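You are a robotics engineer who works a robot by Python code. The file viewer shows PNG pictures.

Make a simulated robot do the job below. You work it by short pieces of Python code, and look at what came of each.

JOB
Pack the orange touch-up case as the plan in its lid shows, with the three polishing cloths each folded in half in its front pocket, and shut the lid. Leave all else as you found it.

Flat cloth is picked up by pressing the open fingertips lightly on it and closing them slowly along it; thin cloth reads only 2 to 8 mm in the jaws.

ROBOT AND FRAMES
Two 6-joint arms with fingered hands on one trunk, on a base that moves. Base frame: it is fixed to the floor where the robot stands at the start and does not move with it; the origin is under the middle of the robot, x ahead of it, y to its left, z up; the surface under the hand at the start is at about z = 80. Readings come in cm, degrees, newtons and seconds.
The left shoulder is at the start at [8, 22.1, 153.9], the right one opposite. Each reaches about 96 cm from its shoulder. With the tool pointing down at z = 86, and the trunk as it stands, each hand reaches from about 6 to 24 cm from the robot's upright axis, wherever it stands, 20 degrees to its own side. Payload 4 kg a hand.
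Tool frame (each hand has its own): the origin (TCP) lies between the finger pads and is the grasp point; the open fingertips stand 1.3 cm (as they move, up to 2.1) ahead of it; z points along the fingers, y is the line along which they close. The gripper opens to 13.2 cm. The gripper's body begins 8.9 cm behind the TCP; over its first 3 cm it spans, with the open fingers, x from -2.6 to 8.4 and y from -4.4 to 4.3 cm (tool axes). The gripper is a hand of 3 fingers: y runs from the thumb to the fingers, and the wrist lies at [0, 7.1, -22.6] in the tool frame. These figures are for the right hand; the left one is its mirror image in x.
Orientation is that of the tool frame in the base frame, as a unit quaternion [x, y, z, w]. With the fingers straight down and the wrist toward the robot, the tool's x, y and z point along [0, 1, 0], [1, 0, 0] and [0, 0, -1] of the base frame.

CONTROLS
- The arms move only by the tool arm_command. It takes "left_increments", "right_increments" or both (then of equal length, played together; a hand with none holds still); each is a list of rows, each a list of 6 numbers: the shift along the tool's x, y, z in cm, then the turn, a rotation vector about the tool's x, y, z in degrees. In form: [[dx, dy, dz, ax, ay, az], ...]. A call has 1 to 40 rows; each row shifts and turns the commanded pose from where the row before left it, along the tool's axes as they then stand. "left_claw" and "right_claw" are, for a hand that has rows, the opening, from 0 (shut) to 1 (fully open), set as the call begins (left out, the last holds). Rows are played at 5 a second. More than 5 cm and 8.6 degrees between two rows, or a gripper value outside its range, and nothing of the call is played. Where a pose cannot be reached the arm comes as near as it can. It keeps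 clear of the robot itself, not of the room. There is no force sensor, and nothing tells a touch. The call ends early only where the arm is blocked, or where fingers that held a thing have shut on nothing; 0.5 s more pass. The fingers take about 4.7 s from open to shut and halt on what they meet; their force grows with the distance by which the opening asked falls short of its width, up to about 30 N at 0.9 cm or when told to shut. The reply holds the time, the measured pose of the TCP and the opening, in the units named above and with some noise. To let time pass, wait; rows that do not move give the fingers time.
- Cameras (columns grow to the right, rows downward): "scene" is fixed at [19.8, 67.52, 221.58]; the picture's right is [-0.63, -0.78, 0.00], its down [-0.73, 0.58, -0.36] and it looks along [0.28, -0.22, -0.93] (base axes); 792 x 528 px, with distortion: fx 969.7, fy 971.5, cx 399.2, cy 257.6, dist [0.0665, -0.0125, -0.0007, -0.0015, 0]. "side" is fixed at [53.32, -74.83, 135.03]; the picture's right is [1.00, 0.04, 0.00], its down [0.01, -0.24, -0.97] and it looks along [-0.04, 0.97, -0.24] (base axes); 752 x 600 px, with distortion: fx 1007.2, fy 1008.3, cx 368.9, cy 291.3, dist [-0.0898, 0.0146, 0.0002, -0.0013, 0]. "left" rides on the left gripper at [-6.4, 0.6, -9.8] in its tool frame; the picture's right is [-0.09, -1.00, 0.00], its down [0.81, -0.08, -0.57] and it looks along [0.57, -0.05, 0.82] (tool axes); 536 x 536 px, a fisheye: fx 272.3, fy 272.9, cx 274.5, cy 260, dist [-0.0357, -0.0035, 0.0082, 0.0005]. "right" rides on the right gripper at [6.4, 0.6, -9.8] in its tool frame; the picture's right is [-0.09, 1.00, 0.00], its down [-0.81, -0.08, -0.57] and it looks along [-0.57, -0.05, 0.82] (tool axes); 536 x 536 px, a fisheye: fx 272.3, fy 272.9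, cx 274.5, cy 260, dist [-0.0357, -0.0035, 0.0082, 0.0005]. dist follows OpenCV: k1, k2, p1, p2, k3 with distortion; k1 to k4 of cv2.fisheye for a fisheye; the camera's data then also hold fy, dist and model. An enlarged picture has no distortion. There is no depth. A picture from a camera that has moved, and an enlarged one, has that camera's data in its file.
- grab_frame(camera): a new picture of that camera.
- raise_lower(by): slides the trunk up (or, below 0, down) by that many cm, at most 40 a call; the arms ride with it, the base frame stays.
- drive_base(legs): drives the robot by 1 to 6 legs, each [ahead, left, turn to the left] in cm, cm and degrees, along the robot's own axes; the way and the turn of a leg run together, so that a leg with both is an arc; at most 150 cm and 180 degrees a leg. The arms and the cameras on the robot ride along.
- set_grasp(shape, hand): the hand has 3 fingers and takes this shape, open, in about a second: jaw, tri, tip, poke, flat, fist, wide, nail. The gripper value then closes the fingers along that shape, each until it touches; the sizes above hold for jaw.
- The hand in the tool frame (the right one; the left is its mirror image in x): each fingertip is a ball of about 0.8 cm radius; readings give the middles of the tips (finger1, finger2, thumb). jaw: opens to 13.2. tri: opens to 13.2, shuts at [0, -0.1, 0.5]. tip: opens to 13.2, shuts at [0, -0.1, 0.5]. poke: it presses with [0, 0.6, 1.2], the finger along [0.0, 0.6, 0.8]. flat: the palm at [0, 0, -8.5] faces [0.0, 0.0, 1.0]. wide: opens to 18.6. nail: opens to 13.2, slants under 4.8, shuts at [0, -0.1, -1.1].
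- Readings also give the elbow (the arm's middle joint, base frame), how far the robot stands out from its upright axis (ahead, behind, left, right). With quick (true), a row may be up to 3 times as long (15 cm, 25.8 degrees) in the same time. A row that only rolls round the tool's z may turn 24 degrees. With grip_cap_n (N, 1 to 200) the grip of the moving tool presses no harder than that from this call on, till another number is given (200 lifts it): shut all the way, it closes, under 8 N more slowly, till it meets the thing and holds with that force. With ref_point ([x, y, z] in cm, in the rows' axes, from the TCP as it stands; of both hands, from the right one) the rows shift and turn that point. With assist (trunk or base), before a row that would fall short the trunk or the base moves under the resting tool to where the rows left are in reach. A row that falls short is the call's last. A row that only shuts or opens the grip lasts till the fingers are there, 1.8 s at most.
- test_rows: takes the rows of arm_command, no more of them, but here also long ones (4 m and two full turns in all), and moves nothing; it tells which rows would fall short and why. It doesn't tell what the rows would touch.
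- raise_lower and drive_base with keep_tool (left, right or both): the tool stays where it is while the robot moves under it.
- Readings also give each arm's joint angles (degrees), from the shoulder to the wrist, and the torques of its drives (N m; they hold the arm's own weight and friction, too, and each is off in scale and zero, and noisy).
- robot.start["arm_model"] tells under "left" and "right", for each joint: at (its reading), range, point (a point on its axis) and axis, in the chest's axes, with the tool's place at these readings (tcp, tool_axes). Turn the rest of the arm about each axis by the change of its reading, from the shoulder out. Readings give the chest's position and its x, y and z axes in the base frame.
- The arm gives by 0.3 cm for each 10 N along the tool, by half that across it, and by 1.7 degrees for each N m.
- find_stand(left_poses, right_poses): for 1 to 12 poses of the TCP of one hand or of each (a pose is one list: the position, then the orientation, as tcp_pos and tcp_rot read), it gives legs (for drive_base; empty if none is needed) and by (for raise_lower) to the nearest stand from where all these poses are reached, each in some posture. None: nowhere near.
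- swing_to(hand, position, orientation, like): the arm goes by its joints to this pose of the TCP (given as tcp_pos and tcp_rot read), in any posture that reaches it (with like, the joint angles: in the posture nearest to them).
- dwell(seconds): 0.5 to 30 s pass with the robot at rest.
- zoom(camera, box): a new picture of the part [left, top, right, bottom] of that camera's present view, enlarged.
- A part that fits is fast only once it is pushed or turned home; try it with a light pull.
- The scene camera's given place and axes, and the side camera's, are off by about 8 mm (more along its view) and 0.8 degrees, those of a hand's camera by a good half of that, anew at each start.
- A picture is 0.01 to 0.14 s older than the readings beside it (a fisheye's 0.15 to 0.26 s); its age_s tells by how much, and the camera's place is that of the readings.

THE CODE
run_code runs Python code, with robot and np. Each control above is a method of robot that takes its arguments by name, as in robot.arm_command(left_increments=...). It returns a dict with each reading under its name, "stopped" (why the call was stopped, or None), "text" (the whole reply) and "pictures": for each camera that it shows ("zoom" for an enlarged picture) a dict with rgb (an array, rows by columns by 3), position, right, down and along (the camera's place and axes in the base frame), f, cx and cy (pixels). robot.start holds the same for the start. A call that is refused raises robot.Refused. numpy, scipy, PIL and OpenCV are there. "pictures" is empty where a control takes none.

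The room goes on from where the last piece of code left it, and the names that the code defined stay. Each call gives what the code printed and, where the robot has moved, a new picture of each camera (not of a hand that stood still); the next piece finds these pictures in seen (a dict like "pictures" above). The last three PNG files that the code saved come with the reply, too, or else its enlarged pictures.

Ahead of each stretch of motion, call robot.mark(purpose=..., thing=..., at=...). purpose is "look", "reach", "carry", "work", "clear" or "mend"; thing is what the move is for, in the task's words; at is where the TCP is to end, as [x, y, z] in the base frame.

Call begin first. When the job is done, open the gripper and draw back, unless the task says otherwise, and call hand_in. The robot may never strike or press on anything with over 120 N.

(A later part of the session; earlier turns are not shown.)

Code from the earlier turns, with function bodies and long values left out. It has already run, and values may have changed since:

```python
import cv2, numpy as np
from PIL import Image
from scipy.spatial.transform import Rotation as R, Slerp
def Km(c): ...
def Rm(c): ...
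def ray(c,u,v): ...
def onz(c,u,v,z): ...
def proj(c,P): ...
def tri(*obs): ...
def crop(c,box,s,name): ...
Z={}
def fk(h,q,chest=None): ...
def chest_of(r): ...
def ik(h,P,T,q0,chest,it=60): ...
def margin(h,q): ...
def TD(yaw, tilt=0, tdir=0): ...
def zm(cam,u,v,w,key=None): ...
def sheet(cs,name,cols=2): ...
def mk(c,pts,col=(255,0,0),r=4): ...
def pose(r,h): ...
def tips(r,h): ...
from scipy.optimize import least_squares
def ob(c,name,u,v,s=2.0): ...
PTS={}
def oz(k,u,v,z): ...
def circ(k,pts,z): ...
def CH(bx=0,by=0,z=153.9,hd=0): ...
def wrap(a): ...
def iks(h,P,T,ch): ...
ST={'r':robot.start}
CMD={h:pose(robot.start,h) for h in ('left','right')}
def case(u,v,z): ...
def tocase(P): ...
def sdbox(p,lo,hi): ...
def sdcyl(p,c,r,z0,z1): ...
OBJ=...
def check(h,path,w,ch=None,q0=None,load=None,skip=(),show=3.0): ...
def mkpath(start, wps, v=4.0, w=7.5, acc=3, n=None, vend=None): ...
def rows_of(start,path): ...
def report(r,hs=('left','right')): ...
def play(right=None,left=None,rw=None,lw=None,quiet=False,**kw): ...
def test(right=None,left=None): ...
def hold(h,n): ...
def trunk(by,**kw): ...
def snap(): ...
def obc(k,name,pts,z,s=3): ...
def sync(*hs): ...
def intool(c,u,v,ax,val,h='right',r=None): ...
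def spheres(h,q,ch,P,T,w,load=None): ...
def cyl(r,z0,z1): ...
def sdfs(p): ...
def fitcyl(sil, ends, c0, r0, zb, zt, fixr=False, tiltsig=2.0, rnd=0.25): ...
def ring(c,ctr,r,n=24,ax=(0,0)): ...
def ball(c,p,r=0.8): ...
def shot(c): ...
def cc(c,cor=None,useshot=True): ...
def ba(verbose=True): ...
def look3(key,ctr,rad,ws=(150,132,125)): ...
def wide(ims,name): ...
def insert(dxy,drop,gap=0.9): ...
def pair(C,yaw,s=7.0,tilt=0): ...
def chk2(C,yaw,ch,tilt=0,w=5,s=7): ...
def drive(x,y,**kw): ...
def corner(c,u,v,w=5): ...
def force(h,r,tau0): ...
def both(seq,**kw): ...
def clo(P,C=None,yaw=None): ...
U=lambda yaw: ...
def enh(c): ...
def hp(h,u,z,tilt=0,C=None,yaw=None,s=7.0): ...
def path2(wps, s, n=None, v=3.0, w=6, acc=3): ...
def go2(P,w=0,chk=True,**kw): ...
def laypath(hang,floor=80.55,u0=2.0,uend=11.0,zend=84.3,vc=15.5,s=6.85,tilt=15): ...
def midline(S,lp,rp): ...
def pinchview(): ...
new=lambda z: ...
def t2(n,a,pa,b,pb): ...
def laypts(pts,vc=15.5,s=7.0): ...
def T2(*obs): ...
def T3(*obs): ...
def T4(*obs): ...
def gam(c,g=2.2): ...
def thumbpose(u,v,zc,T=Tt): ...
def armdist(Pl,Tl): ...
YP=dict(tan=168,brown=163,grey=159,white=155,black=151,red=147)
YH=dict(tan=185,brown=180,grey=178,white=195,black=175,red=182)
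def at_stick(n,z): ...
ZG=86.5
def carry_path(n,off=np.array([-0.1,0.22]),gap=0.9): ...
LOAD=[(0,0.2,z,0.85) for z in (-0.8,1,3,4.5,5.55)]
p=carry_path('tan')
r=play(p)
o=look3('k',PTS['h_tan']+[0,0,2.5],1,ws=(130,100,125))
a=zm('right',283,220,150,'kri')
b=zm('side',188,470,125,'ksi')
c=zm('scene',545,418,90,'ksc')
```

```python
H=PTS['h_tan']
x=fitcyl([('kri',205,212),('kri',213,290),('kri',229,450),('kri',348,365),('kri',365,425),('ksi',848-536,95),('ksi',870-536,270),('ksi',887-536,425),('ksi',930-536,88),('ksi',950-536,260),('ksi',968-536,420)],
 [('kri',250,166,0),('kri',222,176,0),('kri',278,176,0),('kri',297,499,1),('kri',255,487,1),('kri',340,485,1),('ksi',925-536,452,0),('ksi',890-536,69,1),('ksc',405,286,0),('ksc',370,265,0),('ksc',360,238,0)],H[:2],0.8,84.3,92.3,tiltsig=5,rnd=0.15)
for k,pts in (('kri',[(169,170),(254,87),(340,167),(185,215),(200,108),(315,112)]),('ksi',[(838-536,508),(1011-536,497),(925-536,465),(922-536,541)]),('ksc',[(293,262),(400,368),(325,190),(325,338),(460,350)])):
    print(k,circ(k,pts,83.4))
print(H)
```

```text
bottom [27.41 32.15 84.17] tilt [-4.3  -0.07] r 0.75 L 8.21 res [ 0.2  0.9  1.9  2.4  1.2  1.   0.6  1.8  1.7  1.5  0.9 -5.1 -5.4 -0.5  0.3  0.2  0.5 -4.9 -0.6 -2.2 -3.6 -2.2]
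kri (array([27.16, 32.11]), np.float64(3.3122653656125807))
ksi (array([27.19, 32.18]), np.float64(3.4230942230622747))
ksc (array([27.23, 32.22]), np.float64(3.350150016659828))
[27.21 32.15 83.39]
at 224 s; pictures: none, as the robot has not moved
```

```python
def fitstick(pts,c0,zb,r0=0.78,L=8.0,rnd=0.15,t0=(0,0),Lsig=0.2,rsig=0.03):
    RS=[ray(cc(Z[k]),u,v) for k,u,v in pts]
    def res(x):
        b=x[:3]; a=np.array([x[3],x[4],1.]); a/=np.linalg.norm(a); r=x[5]; Ln=x[6]; c=b+a*Ln/2; o=[]
        for p,d in RS:
            t=(c-p)@d+np.linspace(-7,7,1401); X=p+t[:,None]*d-c; h=X@a; rr=np.linalg.norm(X-h[:,None]*a,axis=1)
            q=np.stack([rr-(r-rnd),np.abs(h)-(Ln/2-rnd)],1); s=np.linalg.norm(np.maximum(q,0),axis=1)+np.minimum(q.max(1),0)-rnd
            o.append(s.min()/0.03)
        return np.r_[o,np.degrees(x[3:5])/8,(r-r0)/rsig,(Ln-L)/Lsig,(x[2]-zb)/0.7,(x[:2]-c0)/2]
    s=least_squares(res,np.r_[c0,zb,np.radians(t0),r0,L],diff_step=None,x_scale=[1,1,1,.1,.1,1,1],jac='3-point'); x=s.x
    print('bottom',x[:3].round(2),'tilt',np.degrees(x[3:5]).round(1),'r %.2f L %.2f'%(x[5],x[6]),'res',s.fun[:len(pts)].round(1)); return x
pts=[('kri',205,212),('kri',213,290),('kri',229,450),('kri',348,365),('kri',365,425),('ksi',848-536,95),('ksi',870-536,270),('ksi',887-536,425),('ksi',930-536,88),('ksi',950-536,260),('ksi',968-536,420),('kri',250,166),('kri',222,176),('kri',278,176),('kri',297,499),('kri',255,487),('kri',340,485),('ksi',925-536,452),('ksi',890-536,69),('ksc',405,286),('ksc',370,265),('ksc',360,238)]
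x=fitstick(pts,H[:2],84.6,t0=(-4,0))
```

```text
bottom [27.34 32.16 84.83] tilt [-4.1 -0.3] r 0.78 L 7.54 res [-0.3  0.   0.6  1.3  0.2  0.1 -0.6  0.3  0.6  0.6  0.2 -0.8 -1.4  0.4  0.3 -0.3  0.5  0.7 -0.8 -1.3 -0.7  0.3]
at 224 s; pictures: none, as the robot has not moved
```

```python
def put(x,hxy,zfloor=80.42):
    b=x[:3]; a=np.array([x[3],x[4],1.]); a/=np.linalg.norm(a); rv=np.cross(a,[0,0,1.]); P,T=CMD['right']
    def at(f,z):
        Rc=R.from_rotvec(rv*f).as_matrix(); bb=np.r_[b[:2]+(np.array(hxy)-b[:2])*f,z]; return (bb+Rc@(P-b),Rc@T)
    z0=b[2]; big=np.degrees(np.linalg.norm(rv))>2 or np.linalg.norm(np.array(hxy)-b[:2])>0.25
    seq=([(0.45,z0-0.2*(z0-83.6)),(0.9,z0-0.55*(z0-83.6)),(1,83.75)] if big else [(0.8,z0-0.35*(z0-83.6)),(1,83.75)])+[(1,z) for z in (83.25,82.6,81.8,81.1,80.65,zfloor)]
    return [at(f,z) for f,z in seq]
p=put(x,[27.19,32.15])
tau0=np.array(ST['r']['right_joint torques'])
r=play(p)
print(force('right',r,tau0)[0].round(1),r['right_fingertips'])
a=zm('right',283,220,150,'kri'); b=zm('side',188,480,125,'ksi'); wide([a,b],'k3.png')
```

```text
right tcp [27.7  32.12 86.28] err [-0.    0.03  0.04] [-0.03 -0.38  0.03] w 0.65 q [-44.4, 19.1, 0.0, 75.3, -23.6, -66.4, -137.6]
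t 226.3 stopped None chest [-21.91, 19.37, 144.67] base [-21.92, 19.04, -0.9]
[-1.4 -3.2  2.8] [[1.26, 0.87, 0.51], [-1.23, 1.32, 0.51], [-0.02, -1.19, 0.35]]
at 226 s; pictures: scene, right, side, k3.png
```

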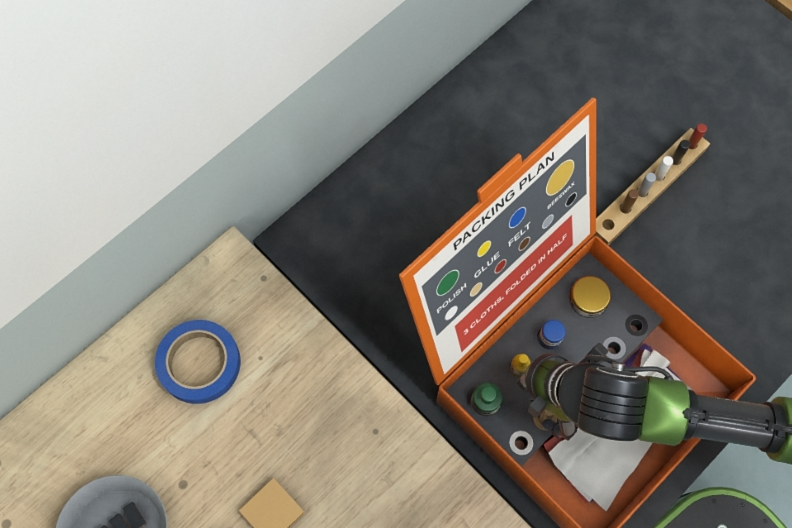

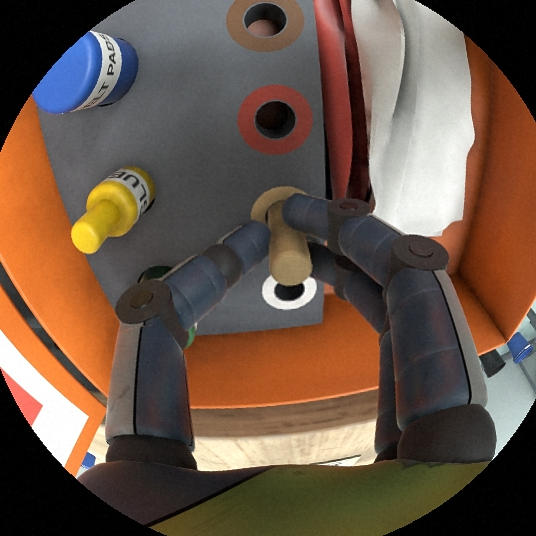

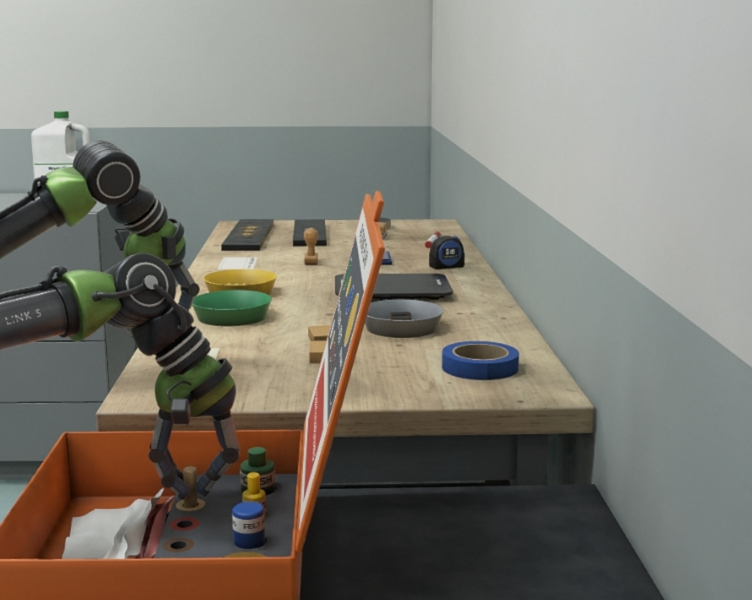

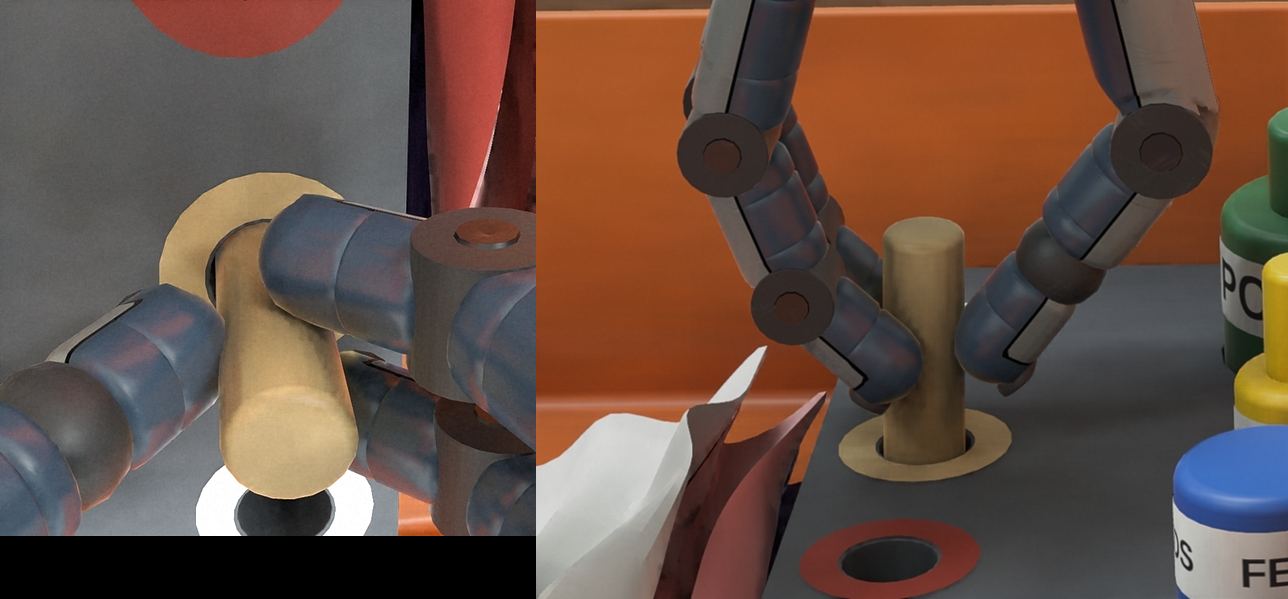

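```python
TIL=4.5
def TS(yaw): return TD(yaw,TIL,yaw)
GP=np.array([0,0.22,0.4])   # where the stick's axis passes the finger pads, tool frame
def at_stick(n,z):
    T=TS(YP[n]); return (np.r_[PTS['s_'+n][:2],z-0.4]-T@GP,T)
def reach_path(n):
    P,T=CMD['right']; S_=PTS['s_'+n]; y0=np.degrees(np.arctan2(T[1,1],T[0,1]))%360
    up=[(P+[0,0,dz],T) for dz in (0.6,2.0,4.0)]
    a=np.array([P[0]+0.12*(S_[0]-P[0]),P[1]+0.12*(S_[1]-P[1]),93.3])
    f=np.clip((P[1]-6)/(P[1]-S_[1]),0.35,0.8); b=np.array([min(P[0]+f*(S_[0]-P[0]),35),P[1]+f*(S_[1]-P[1]),94.3])
    rest=mkpath(up[-1],[(a,TS(y0+0.12*(YP[n]-y0))),(b,TS(y0+(0.2+0.8*f)*(YP[n]-y0))),(at_stick(n,92.2)[0]+[-0.6,0.3,0],TS(YP[n])),at_stick(n,89.6),at_stick(n,ZG)],v=3.8,w=7,acc=0.8,vend=3.5)
    return up+rest
def fetch(prev,n):
    OBJ[prev]=(tuple(PTS['h_'+prev][:2]),0.78,88.0)
    p=reach_path(n); check('right',p,2.6,show=1.5,skip=(prev,n))
    robot.mark(purpose='clear',thing=prev+' stick',at=[float(v) for v in p[2][0]])
    r=play(hold('right',1),rw=2.6,grip_cap_n=20,quiet=True)
    robot.mark(purpose='reach',thing=n+' stick',at=[float(v) for v in p[-1][0]])
    r=play(p)
    if r['stopped']: return r
    r=play(hold('right',1),rw=0,grip_cap_n=6); print(r['right_fingertips'])
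    return r
OBJ['tan']=(tuple(PTS['h_tan'][:2]),0.78,88.0)
p=reach_path('brown'); print(np.array([x[0] for x in p]).round(1)); check('right',p,2.6,show=2); test(p,None)
```

```text
[[27.7 32.1 86.8]
 [27.7 32.1 88.2]
 [27.7 32.1 90.2]
 [28.5 30.6 91.8]
 [29.9 27.6 93.4]
 [30.8 24.  93.7]
 [31.5 20.3 93.9]
 [32.1 16.6 94.1]
 [32.8 12.9 94.2]
 [33.8  9.3 94.3]
 [35.3  5.9 94.3]
 [38.1  3.4 94. ]
 [41.1  1.4 93.3]
 [43.7  0.  91.3]
 [43.9 -0.1 88.6]
 [43.9 -0.1 87. ]
 [43.9 -0.1 86.5]]
right 17 rows; ik err 0.01 margin 16 at 12 max dq 8.8 end q [  -6.   25.    0.   66.  -15.  -59. -154.] {'tan': (0.4, 'finger', 1), 'brown': (0.7, 'finger', 16)}
every row is in reach
right fingertips at the last pose, as now bent (base frame): [[42.7, -1.0, 86.1], [43.0, 1.4, 86.1], [45.0, -0.5, 86.0]]
at 226 s; pictures: scene, side
```

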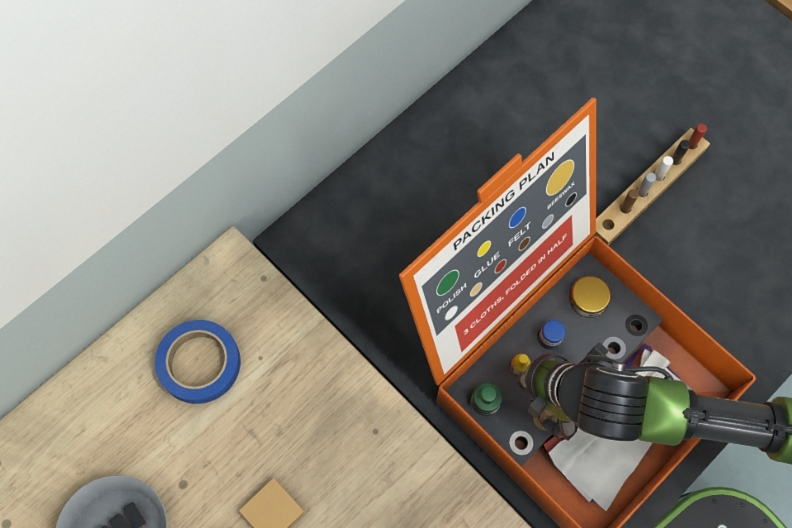

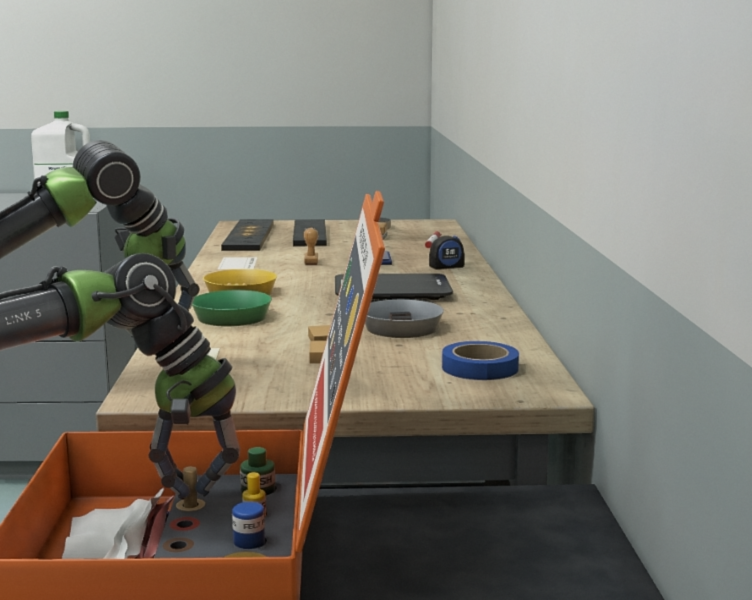

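```python
def reach_path(n):
    P,T=CMD['right']; S_=PTS['s_'+n]; y0=np.degrees(np.arctan2(T[1,1],T[0,1]))%360
    up=[(P+[0,0,dz],T) for dz in (0.6,2.0,4.0)]
    a=np.array([P[0]+0.1*(S_[0]-P[0]),P[1]+0.1*(S_[1]-P[1]),93.3])
    f=np.clip((P[1]-6)/(P[1]-S_[1]),0.35,0.8); b=np.array([min(P[0]+f*(S_[0]-P[0]),35),P[1]+f*(S_[1]-P[1]),94.5])
    e=at_stick(n,92.0); c=at_stick(n,93.9)[0]; c[:2]+=(b[:2]-c[:2])/np.linalg.norm(b[:2]-c[:2])*2.2
    rest=mkpath(up[-1],[(a,TS(y0+0.1*(YP[n]-y0))),(b,TS(y0+(0.2+0.8*f)*(YP[n]-y0))),(c,TS(YP[n])),e],v=3.8,w=7,acc=0.8,vend=1.8)
    return up+rest+[at_stick(n,z) for z in (90.3,88.7,87.4,86.7,ZG)]
def fetch(prev,n):
    OBJ[prev]=(tuple(PTS['h_'+prev][:2]),0.78,88.0)
    p=reach_path(n); check('right',p,2.8,show=1.5,skip=(prev,n))
    robot.mark(purpose='clear',thing=prev+' stick',at=[float(v) for v in p[2][0]])
    r=play(hold('right',1),rw=2.8,grip_cap_n=20,quiet=True)
    robot.mark(purpose='reach',thing=n+' stick',at=[float(v) for v in p[-1][0]])
    r=play(p)
    if r['stopped']: return r
    r=play(hold('right',1),rw=0,grip_cap_n=6); print(r['right_fingertips'])
    return r
print(np.array([x[0] for x in reach_path('brown')]).round(1)[-9:])
r=fetch('tan','brown')
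c=zm('right',285,235,130,'t1'); Image.fromarray(c['rgb']).save('t1.png')
```

```text
[[38.   3.8 94.4]
 [41.2  1.8 94.1]
 [43.4  0.3 92.8]
 [43.9 -0.1 92. ]
 [43.9 -0.1 90.3]
 [43.9 -0.1 88.7]
 [43.9 -0.1 87.4]
 [43.9 -0.1 86.7]
 [43.9 -0.1 86.5]]
right 20 rows; ik err 0.01 margin 15 at 14 max dq 7.0 end q [  -6.   25.    0.   66.  -15.  -59. -154.] {}
right tcp [43.9  -0.19 86.52] err [-0.01 -0.09  0.04] [ 0.07 -0.    0.07] w 2.65 q [-5.7, 24.5, 0.0, 67.7, -14.3, -59.4, -154.8]
t 232.0 stopped None chest [-21.84, 19.27, 144.67] base [-21.92, 19.04, -0.9]
right tcp [43.92 -0.2  86.53] err [ 0.01 -0.1   0.05] [ 0.07 -0.    0.07] w 0.27 q [-5.7, 24.5, 0.0, 67.7, -14.3, -59.4, -154.8]
t 233.6 stopped None chest [-21.84, 19.28, 144.67] base [-21.92, 19.04, -0.9]
[[1.2, 1.02, 0.54], [-1.22, 1.49, 0.53], [-0.01, -1.03, 0.52]]
at 234 s; pictures: scene, right, side, t1.png
```

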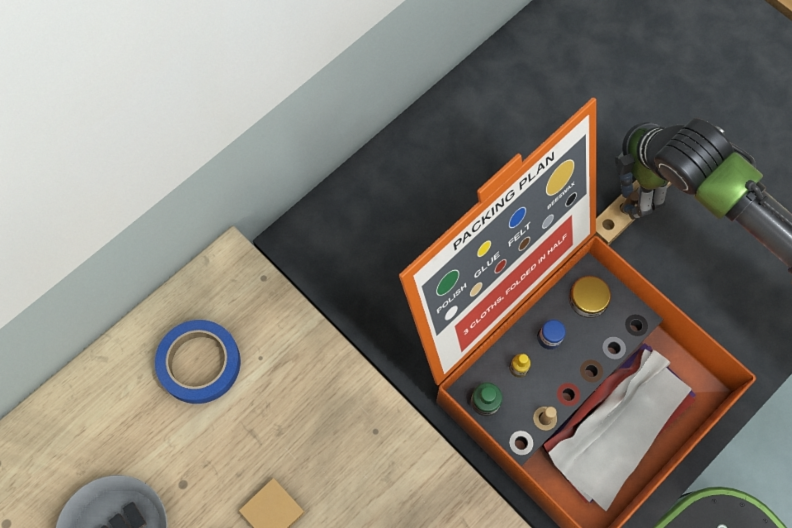

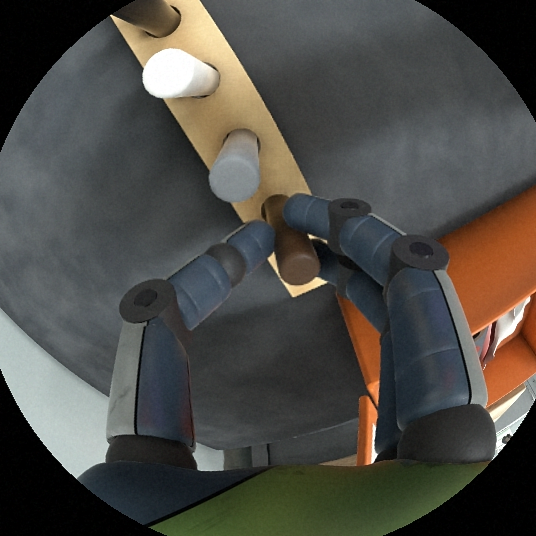

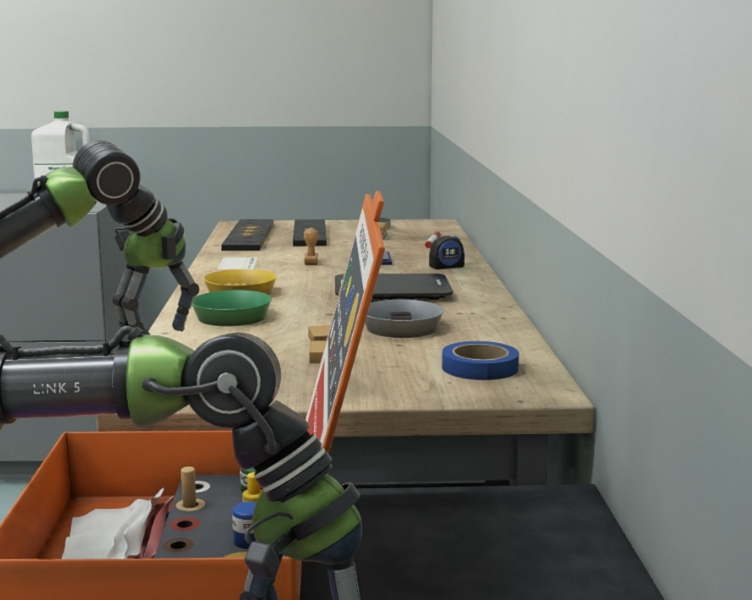

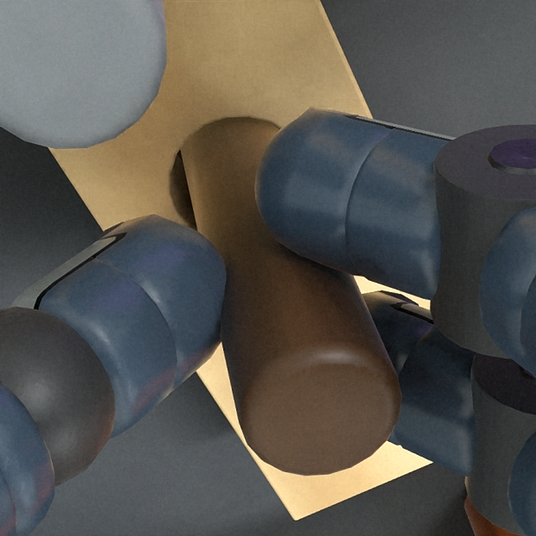

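```python
def inhand(x):
    P,T=pose(ST['r'],'right'); a=np.array([x[3],x[4],1.]); a/=np.linalg.norm(a); return T.T@(x[:3]-P),T.T@a
def carry_path(n,bt,at,gap=1.2):
    # bt, at: the stick's bottom and upward axis in the tool frame
    P,T=CMD['right']; H=PTS['h_'+n]
    def Th(yaw,f=1.0):
        T1=TS(yaw); return R.from_rotvec(np.cross(T1@at,[0,0,1.])*f).as_matrix()@T1
    Te=Th(YH[n]); tgt=np.r_[H[:2],83.42+gap]-Te@bt
    up=[(P+[0,0,dz],T) for dz in (0.4,1.3,2.7,4.6)]
    a=P+[-1.2,0,8.5]; b=np.array([P[0]-7,P[1]+0.25*(7-P[1])+0.5,97.3])
    c=np.array([max(tgt[0]+2,31),8+0.45*(tgt[1]-8),97.5]) if tgt[1]>20 else np.array([tgt[0]+2.2,tgt[1]-(4.5 if tgt[1]<15 else 6.5),97.4])
    d=np.r_[tgt[:2]+(c[:2]-tgt[:2])*0.06,95.5]
    rest=mkpath(up[-1],[(a,T),(b,Th(YP[n]+0.3*(YH[n]-YP[n]),0.4)),(c,Th(YP[n]+0.8*(YH[n]-YP[n]),0.9)),(d,Te),(tgt,Te)],v=3.4,w=6,acc=0.7,vend=3.5)
    return up+rest
def look_tip(n,tag):
    H=PTS['h_'+n]; S=snap0
    u,v=proj(cc(S['side']),[H+[0,0,3.6]])[0]; b=zm('side',u,v,135,'ksi')
    a=zm('right',283,220,150,'kri')
    u,v=proj(cc(S['scene']),[H+[0,0,1]])[0]; c=zm('scene',u,v,90,'ksc')
    wide([a,b],tag+'1.png'); Image.fromarray(enh(c)).save(tag+'2.png')
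snap0=snap()
x=fitstick([('t1',181,150),('t1',193,220),('t1',233,410),('t1',355,280),('t1',392,370),('t1',315,474),('t1',260,457),('t1',380,450),('t1',400,405)],PTS['s_brown'][:2],80.65,L=7.5,Lsig=0.02,rsig=0.005)
bt,at=inhand(x); print(bt,at)
```

```text
bottom [43.54 -0.22 80.96] tilt [-1.9  1.4] r 0.78 L 7.50 res [-0.4  0.7  0.4  0.1 -0.5 -0.3 -0.7  0.9 -0.1]
[ 0.13 -0.08  5.58] [-0.01  0.12 -0.99]
at 234 s; pictures: none, as the robot has not moved
```

```python
def carry(n,bt,at):
    at=np.array(at,float); at/=np.linalg.norm(at); bt=np.array(bt,float)
    p=carry_path(n,bt,at); LOAD=[(*(bt+at*s),0.85) for s in (0.8,2,3.5,5,6.7)]
    check('right',p[3:],0.9,load=LOAD,skip=(n,),show=2)
    robot.mark(purpose='carry',thing=n+' stick',at=[float(PTS['h_'+n][0]),float(PTS['h_'+n][1]),86.3])
    r=play(p); print(r['right_fingertips']); look_tip(n,n); return r
r=carry('brown',[0.02,-0.1,5.85],[0,0.12,-0.99])
```

```text
right 14 rows; ik err 0.00 margin 10 at 4 max dq 8.2 end q [ -34.   14.    0.   90.  -18.  -76. -147.] {'foam': (1.2, 'load', 13)}
right tcp [28.68 22.17 90.49] err [ 0.01 -0.05  0.05] [-0.09 -0.02 -0.08] w 0.37 q [-34.0, 12.9, 0.0, 91.5, -18.0, -76.4, -147.1]
t 237.5 stopped None chest [-21.9, 19.35, 144.67] base [-21.92, 19.04, -0.9]
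[[1.21, 0.95, 0.56], [-1.16, 1.47, 0.53], [-0.05, -1.01, 0.33]]
at 238 s; pictures: scene, right, side, brown1.png, brown2.png
```

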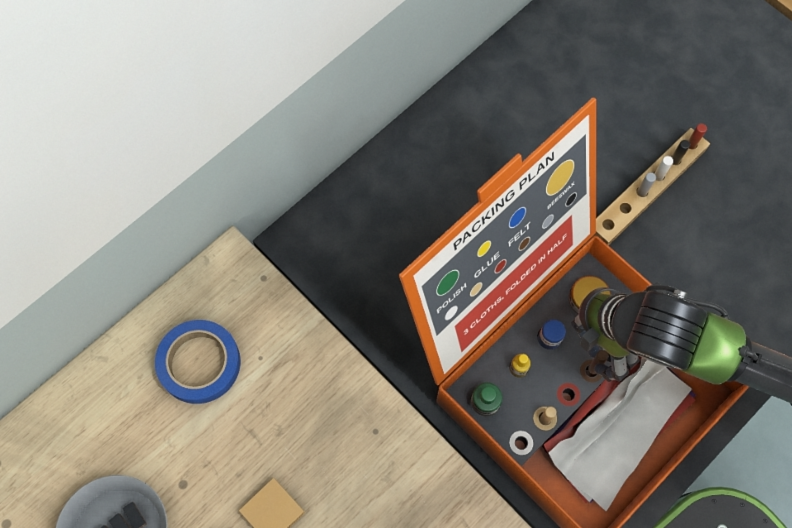

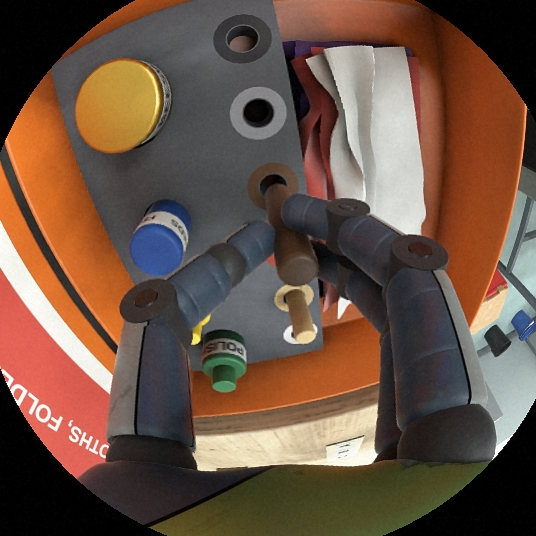

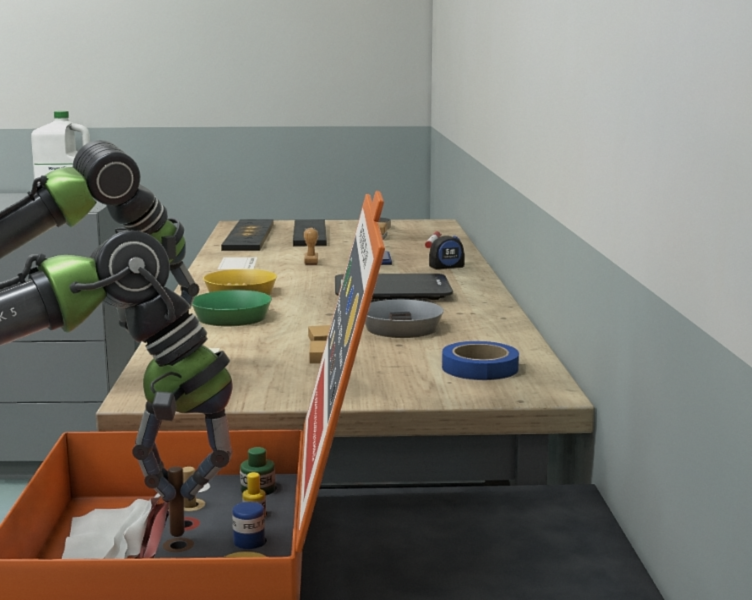

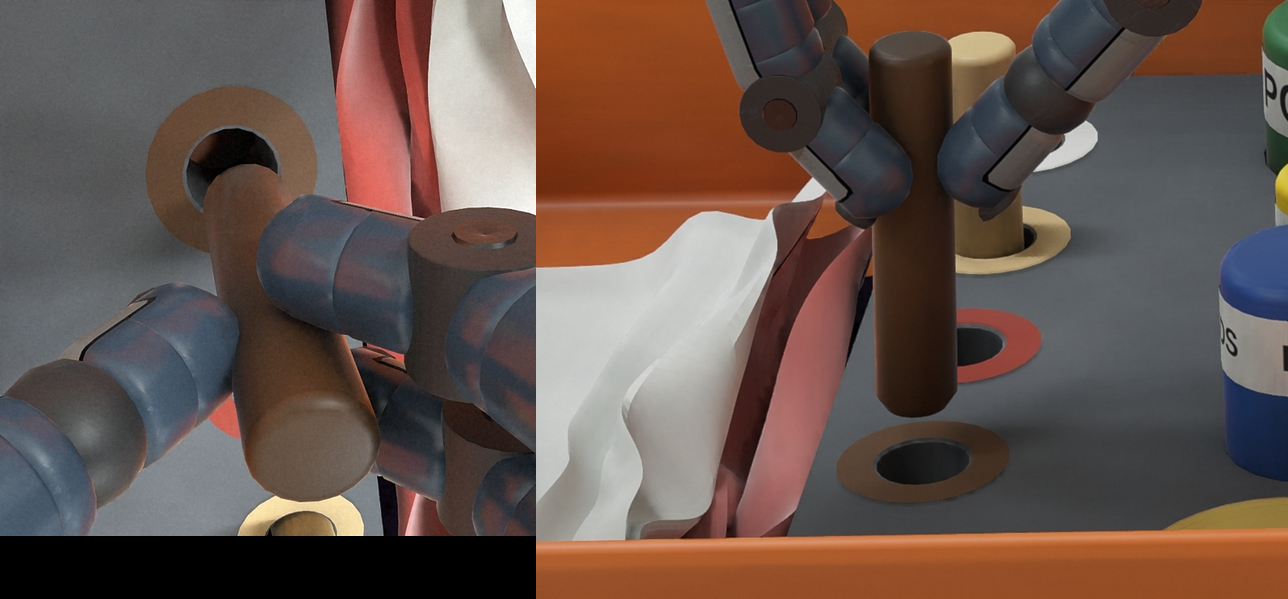

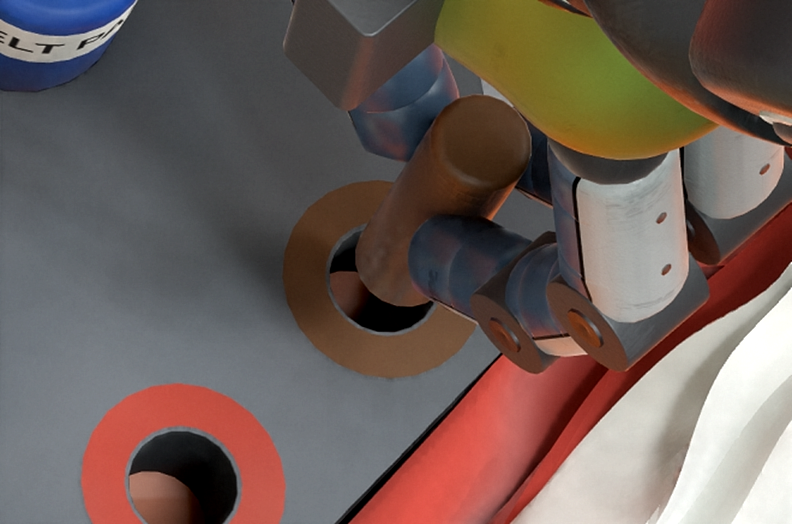

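```python
H=PTS['h_brown']
pts=[('kri',205,205),('kri',217,290),('kri',245,460),('kri',348,340),('kri',375,420),('kri',247,164),('kri',222,175),('kri',275,175),('kri',310,501),('kri',270,490),('kri',355,485),
('ksi',869-536,60),('ksi',873-536,240),('ksi',877-536,390),('ksi',951-536,55),('ksi',955-536,250),('ksi',958-536,385),('ksi',915-536,417),('ksi',910-536,31),
('ksc',356,258),('ksc',402,306),('ksc',370,288),('ksc',378,207),('ksc',425,135),('ksc',483,95),('ksc',531,145)]
x=fitstick(pts,H[:2],84.6,L=7.5)
hs=[circ(k,p_,83.4)[0] for k,p_ in (('kri',[(146,172),(232,85),(317,165),(165,225),(175,110),(295,110)]),('ksi',[(836-536,467),(1009-536,455),(923-536,420),(920-536,502)]),('ksc',[(283,275),(385,378),(312,205),(315,350),(450,358),(380,180)]))]
print(np.round(hs,2),H, inhand(x))
```

```text
bottom [27.97 22.24 84.74] tilt [1.2 0.8] r 0.78 L 7.51 res [-2.4 -1.2 -0.4  2.   0.3 -0.2 -2.3  0.2  0.4 -0.8  0.9  0.5  0.1 -0.6 -0.4  0.2  0.8  2.  -0.5  0.4 -1.4 -1.6  2.2  2.4  1.5 -1.5]
[[28.   22.16]
 [28.04 22.23]
 [28.07 22.23]] [28.06 22.2  83.4 ] (array([-0.08,  0.01,  5.8 ]), array([-0.01,  0.1 , -1.  ]))
at 238 s; pictures: none, as the robot has not moved
```

```python
def lower(x,hxy,tag):
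    tau0=np.array(ST['r']['right_joint torques']); r=play(put(x,hxy))
    print(force('right',r,tau0)[0].round(1),r['right_fingertips'])
    u,v=proj(cc(snap0['side']),[[hxy[0],hxy[1],86]])[0]
    a=zm('right',283,220,150,'kri'); b=zm('side',u,v,125,'ksi'); wide([a,b],tag+'3.png')
lower(x,np.mean(hs,0),'brown')
```

```text
right tcp [28.6  22.06 86.22] err [-0.01 -0.05  0.08] [-0.2  -0.09 -0.04] w 0.37 q [-34.0, 11.3, 0.0, 86.4, -18.9, -68.5, -144.4]
t 239.4 stopped None chest [-21.91, 19.34, 144.67] base [-21.92, 19.04, -0.9]
[0.6 0.6 1.5] [[1.21, 0.95, 0.56], [-1.16, 1.47, 0.53], [-0.05, -1.01, 0.33]]
at 239 s; pictures: scene, right, side, brown3.png
```

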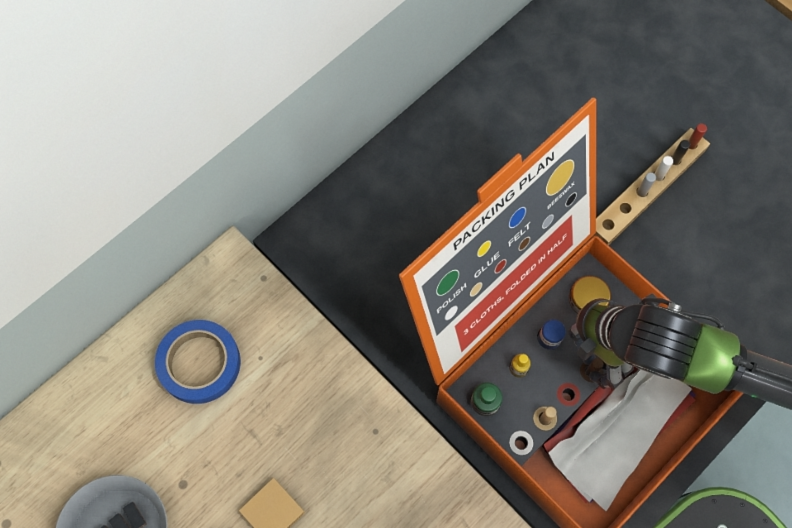

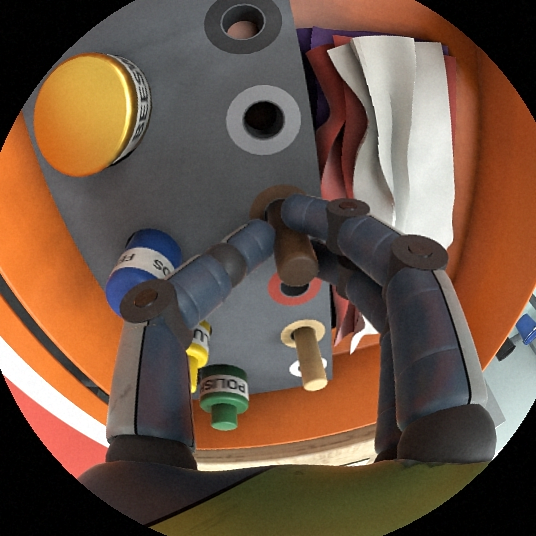

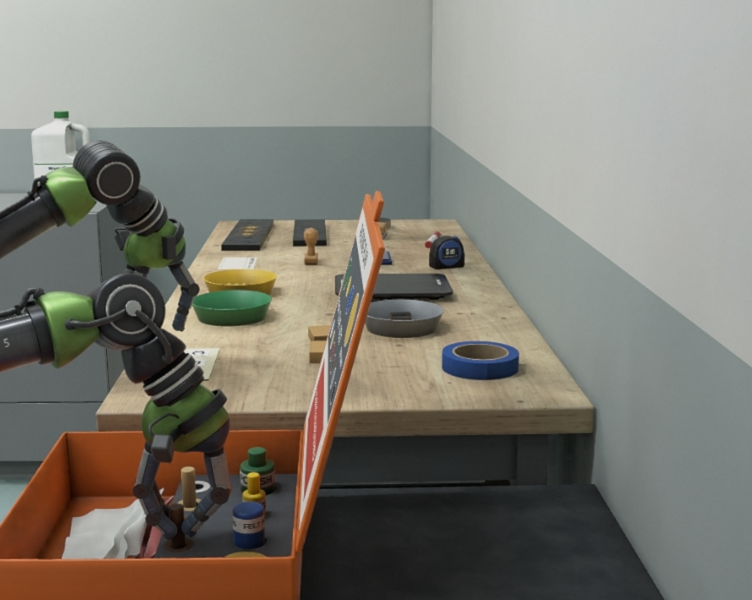

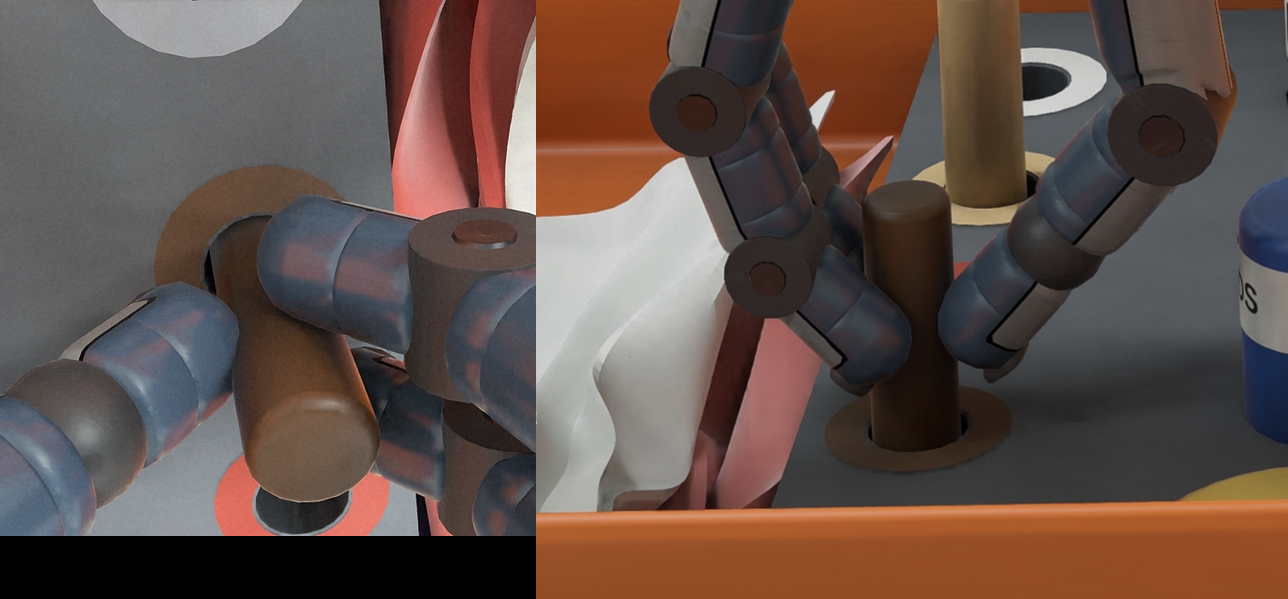

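```python
for n in ('grey','white','black','red'): PTS['s_'+n]=PTS['s_'+n]+np.array([0.03,0.12,0])
r=fetch('brown','grey')
c=zm('right',285,235,130,'t1'); Image.fromarray(c['rgb']).save('t2.png')
```

```text
right 18 rows; ik err 0.01 margin 16 at 12 max dq 6.4 end q [  -2.   26.    0.   65.  -15.  -59. -154.] {'felt': (1.4, 'finger', 0)}
right tcp [44.29 -4.06 86.5 ] err [ 0.02 -0.07  0.02] [-0.09  0.05 -0.12] w 2.75 q [-1.9, 25.2, 0.0, 66.7, -14.7, -59.2, -154.2]
t 244.6 stopped None chest [-21.83, 19.26, 144.67] base [-21.92, 19.04, -0.9]
right tcp [44.26 -4.06 86.5 ] err [-0.01 -0.07  0.02] [-0.09  0.05 -0.12] w 0.75 q [-1.9, 25.1, 0.0, 66.8, -14.7, -59.2, -154.2]
t 246.1 stopped None chest [-21.83, 19.26, 144.67] base [-21.92, 19.04, -0.9]
[[1.21, 1.15, 0.49], [-1.26, 1.16, 0.6], [0.02, -1.12, 0.43]]
at 246 s; pictures: scene, right, side, t2.png
```

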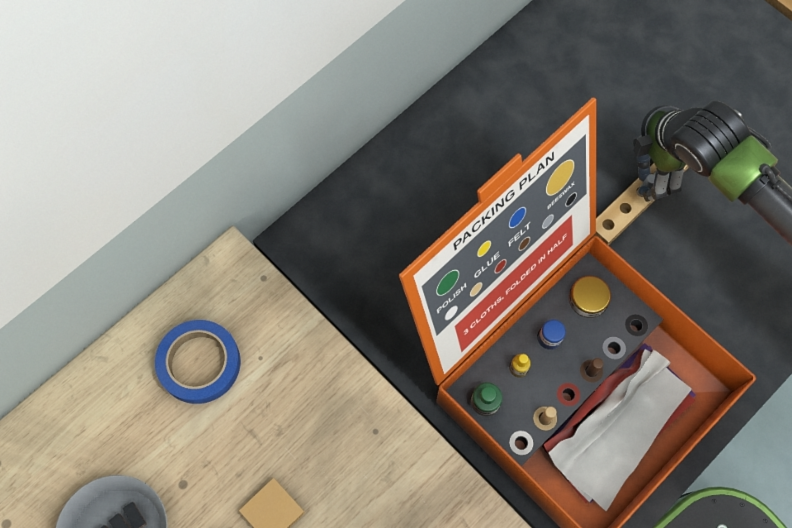

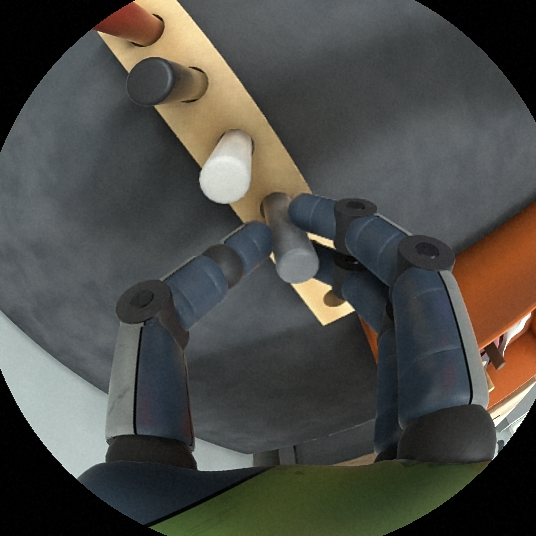

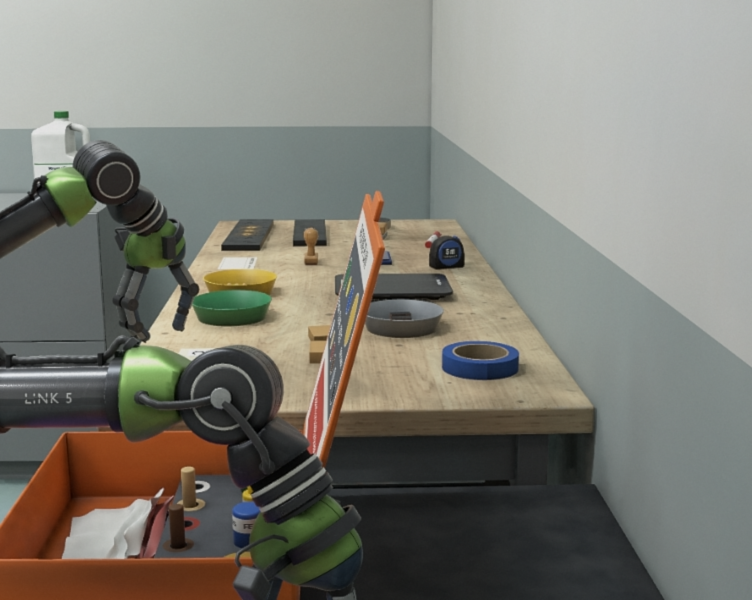

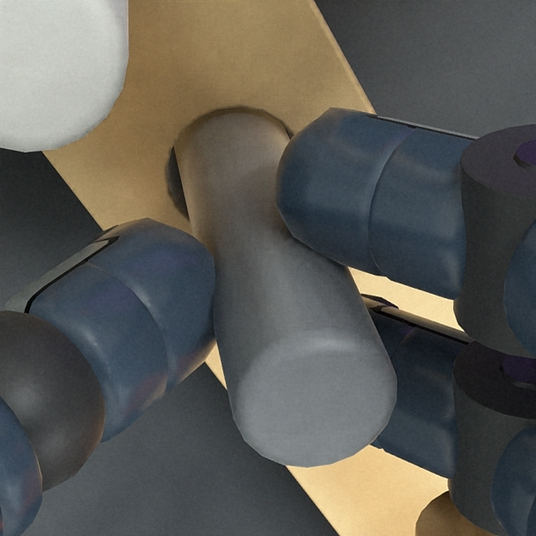

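```python
r=carry('grey',[0.08,-0.1,5.82],[0,0.1,-1])
```

```text
right 14 rows; ik err 0.00 margin 10 at 4 max dq 8.0 end q [ -29.   10.    0.   95.  -17.  -75. -150.] {'foam': (1.2, 'load', 13)}
right tcp [28.91 17.29 90.45] err [-0.04 -0.03  0.03] [-0.1   0.13 -0.1 ] w 0.71 q [-28.9, 9.1, 0.0, 96.4, -16.9, -75.7, -150.2]
t 250.3 stopped None chest [-21.91, 19.32, 144.67] base [-21.92, 19.04, -0.9]
[[1.21, 1.15, 0.49], [-1.26, 1.16, 0.6], [0.02, -1.12, 0.43]]
at 250 s; pictures: scene, right, side, grey1.png, grey2.png
```

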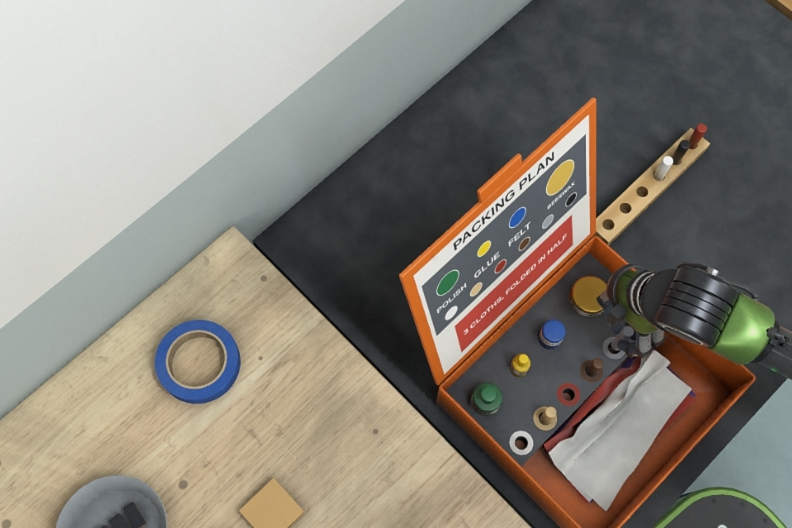

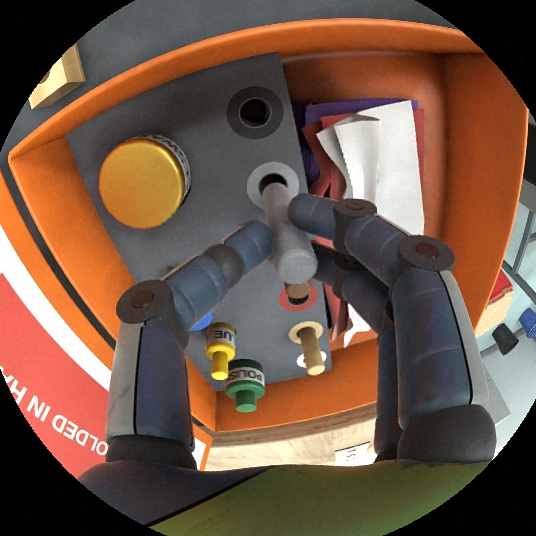

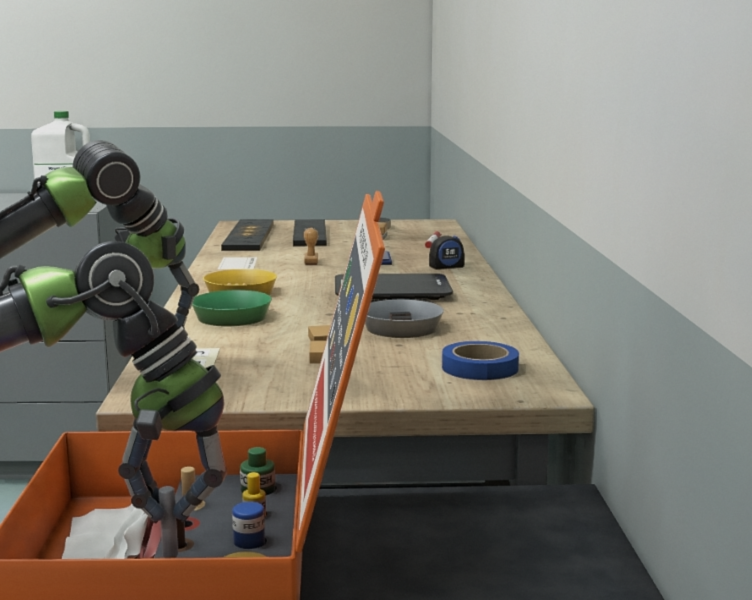

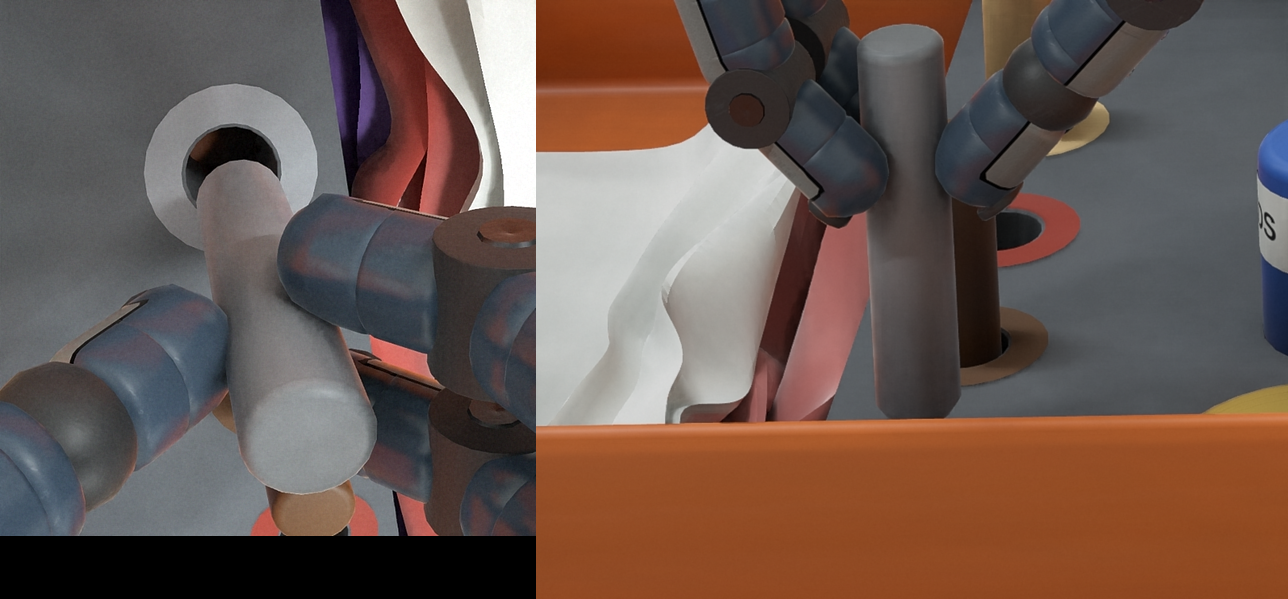

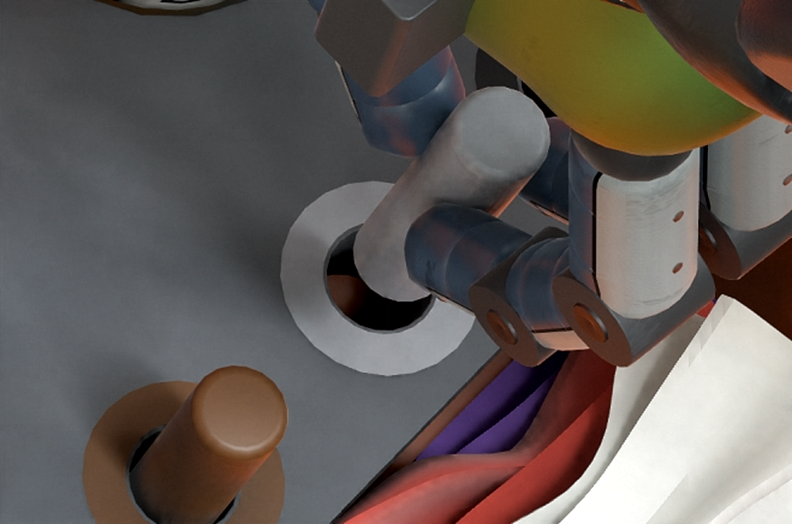

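```python
H=PTS['h_grey']
pts=[('kri',197,205),('kri',210,285),('kri',240,450),('kri',345,345),('kri',373,415),('kri',240,160),('kri',214,171),('kri',268,170),('kri',308,494),('kri',266,482),('kri',353,478),
('ksi',858-536,55),('ksi',868-536,240),('ksi',877-536,400),('ksi',943-536,50),('ksi',953-536,240),('ksi',960-536,395),('ksi',902-536,24),
('ksc',353,255),('ksc',400,301),('ksc',366,283),('ksc',380,198),('ksc',430,138),('ksc',500,86),('ksc',549,135)]
x=fitstick(pts,H[:2],84.6,L=7.5)
hs=[circ(k,p_,83.4)[0] for k,p_ in (('kri',[(144,170),(231,84),(317,165),(165,225),(175,107),(295,110)]),('ksc',[(280,273),(385,376),(310,205),(312,347),(450,356),(378,181)]))]
print(np.round(hs,2),H, inhand(x))
hxy=np.mean(hs,0)
if np.linalg.norm(x[:2]-hxy)<0.3: lower(x,hxy,'grey')
```

```text
bottom [28.45 17.27 84.84] tilt [-0.3  0.1] r 0.79 L 7.41 res [-1.8 -1.2 -1.   0.3 -0.   0.9 -0.8  1.1  0.3 -1.5  1.2  0.1 -0.1 -0.4 -1.1 -0.6 -0.3 -0.4  1.  -0.6 -0.2  2.9  2.4  1.7 -1.5]
[[28.4  17.23]
 [28.49 17.24]] [28.47 17.25 83.4 ] (array([ 0.03, -0.11,  5.63]), array([ 0.  ,  0.11, -0.99]))
right tcp [28.97 17.21 86.14] err [-0.01 -0.07  0.14] [-0.16 -0.12 -0.1 ] w 0.71 q [-28.8, 8.5, 0.0, 89.9, -17.5, -68.8, -148.2]
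t 252.2 stopped None chest [-21.94, 19.32, 144.68] base [-21.92, 19.04, -0.9]
[-1.1  0.6  3.7] [[1.21, 1.15, 0.49], [-1.26, 1.16, 0.6], [0.02, -1.12, 0.43]]
at 252 s; pictures: scene, right, side, grey3.png
```

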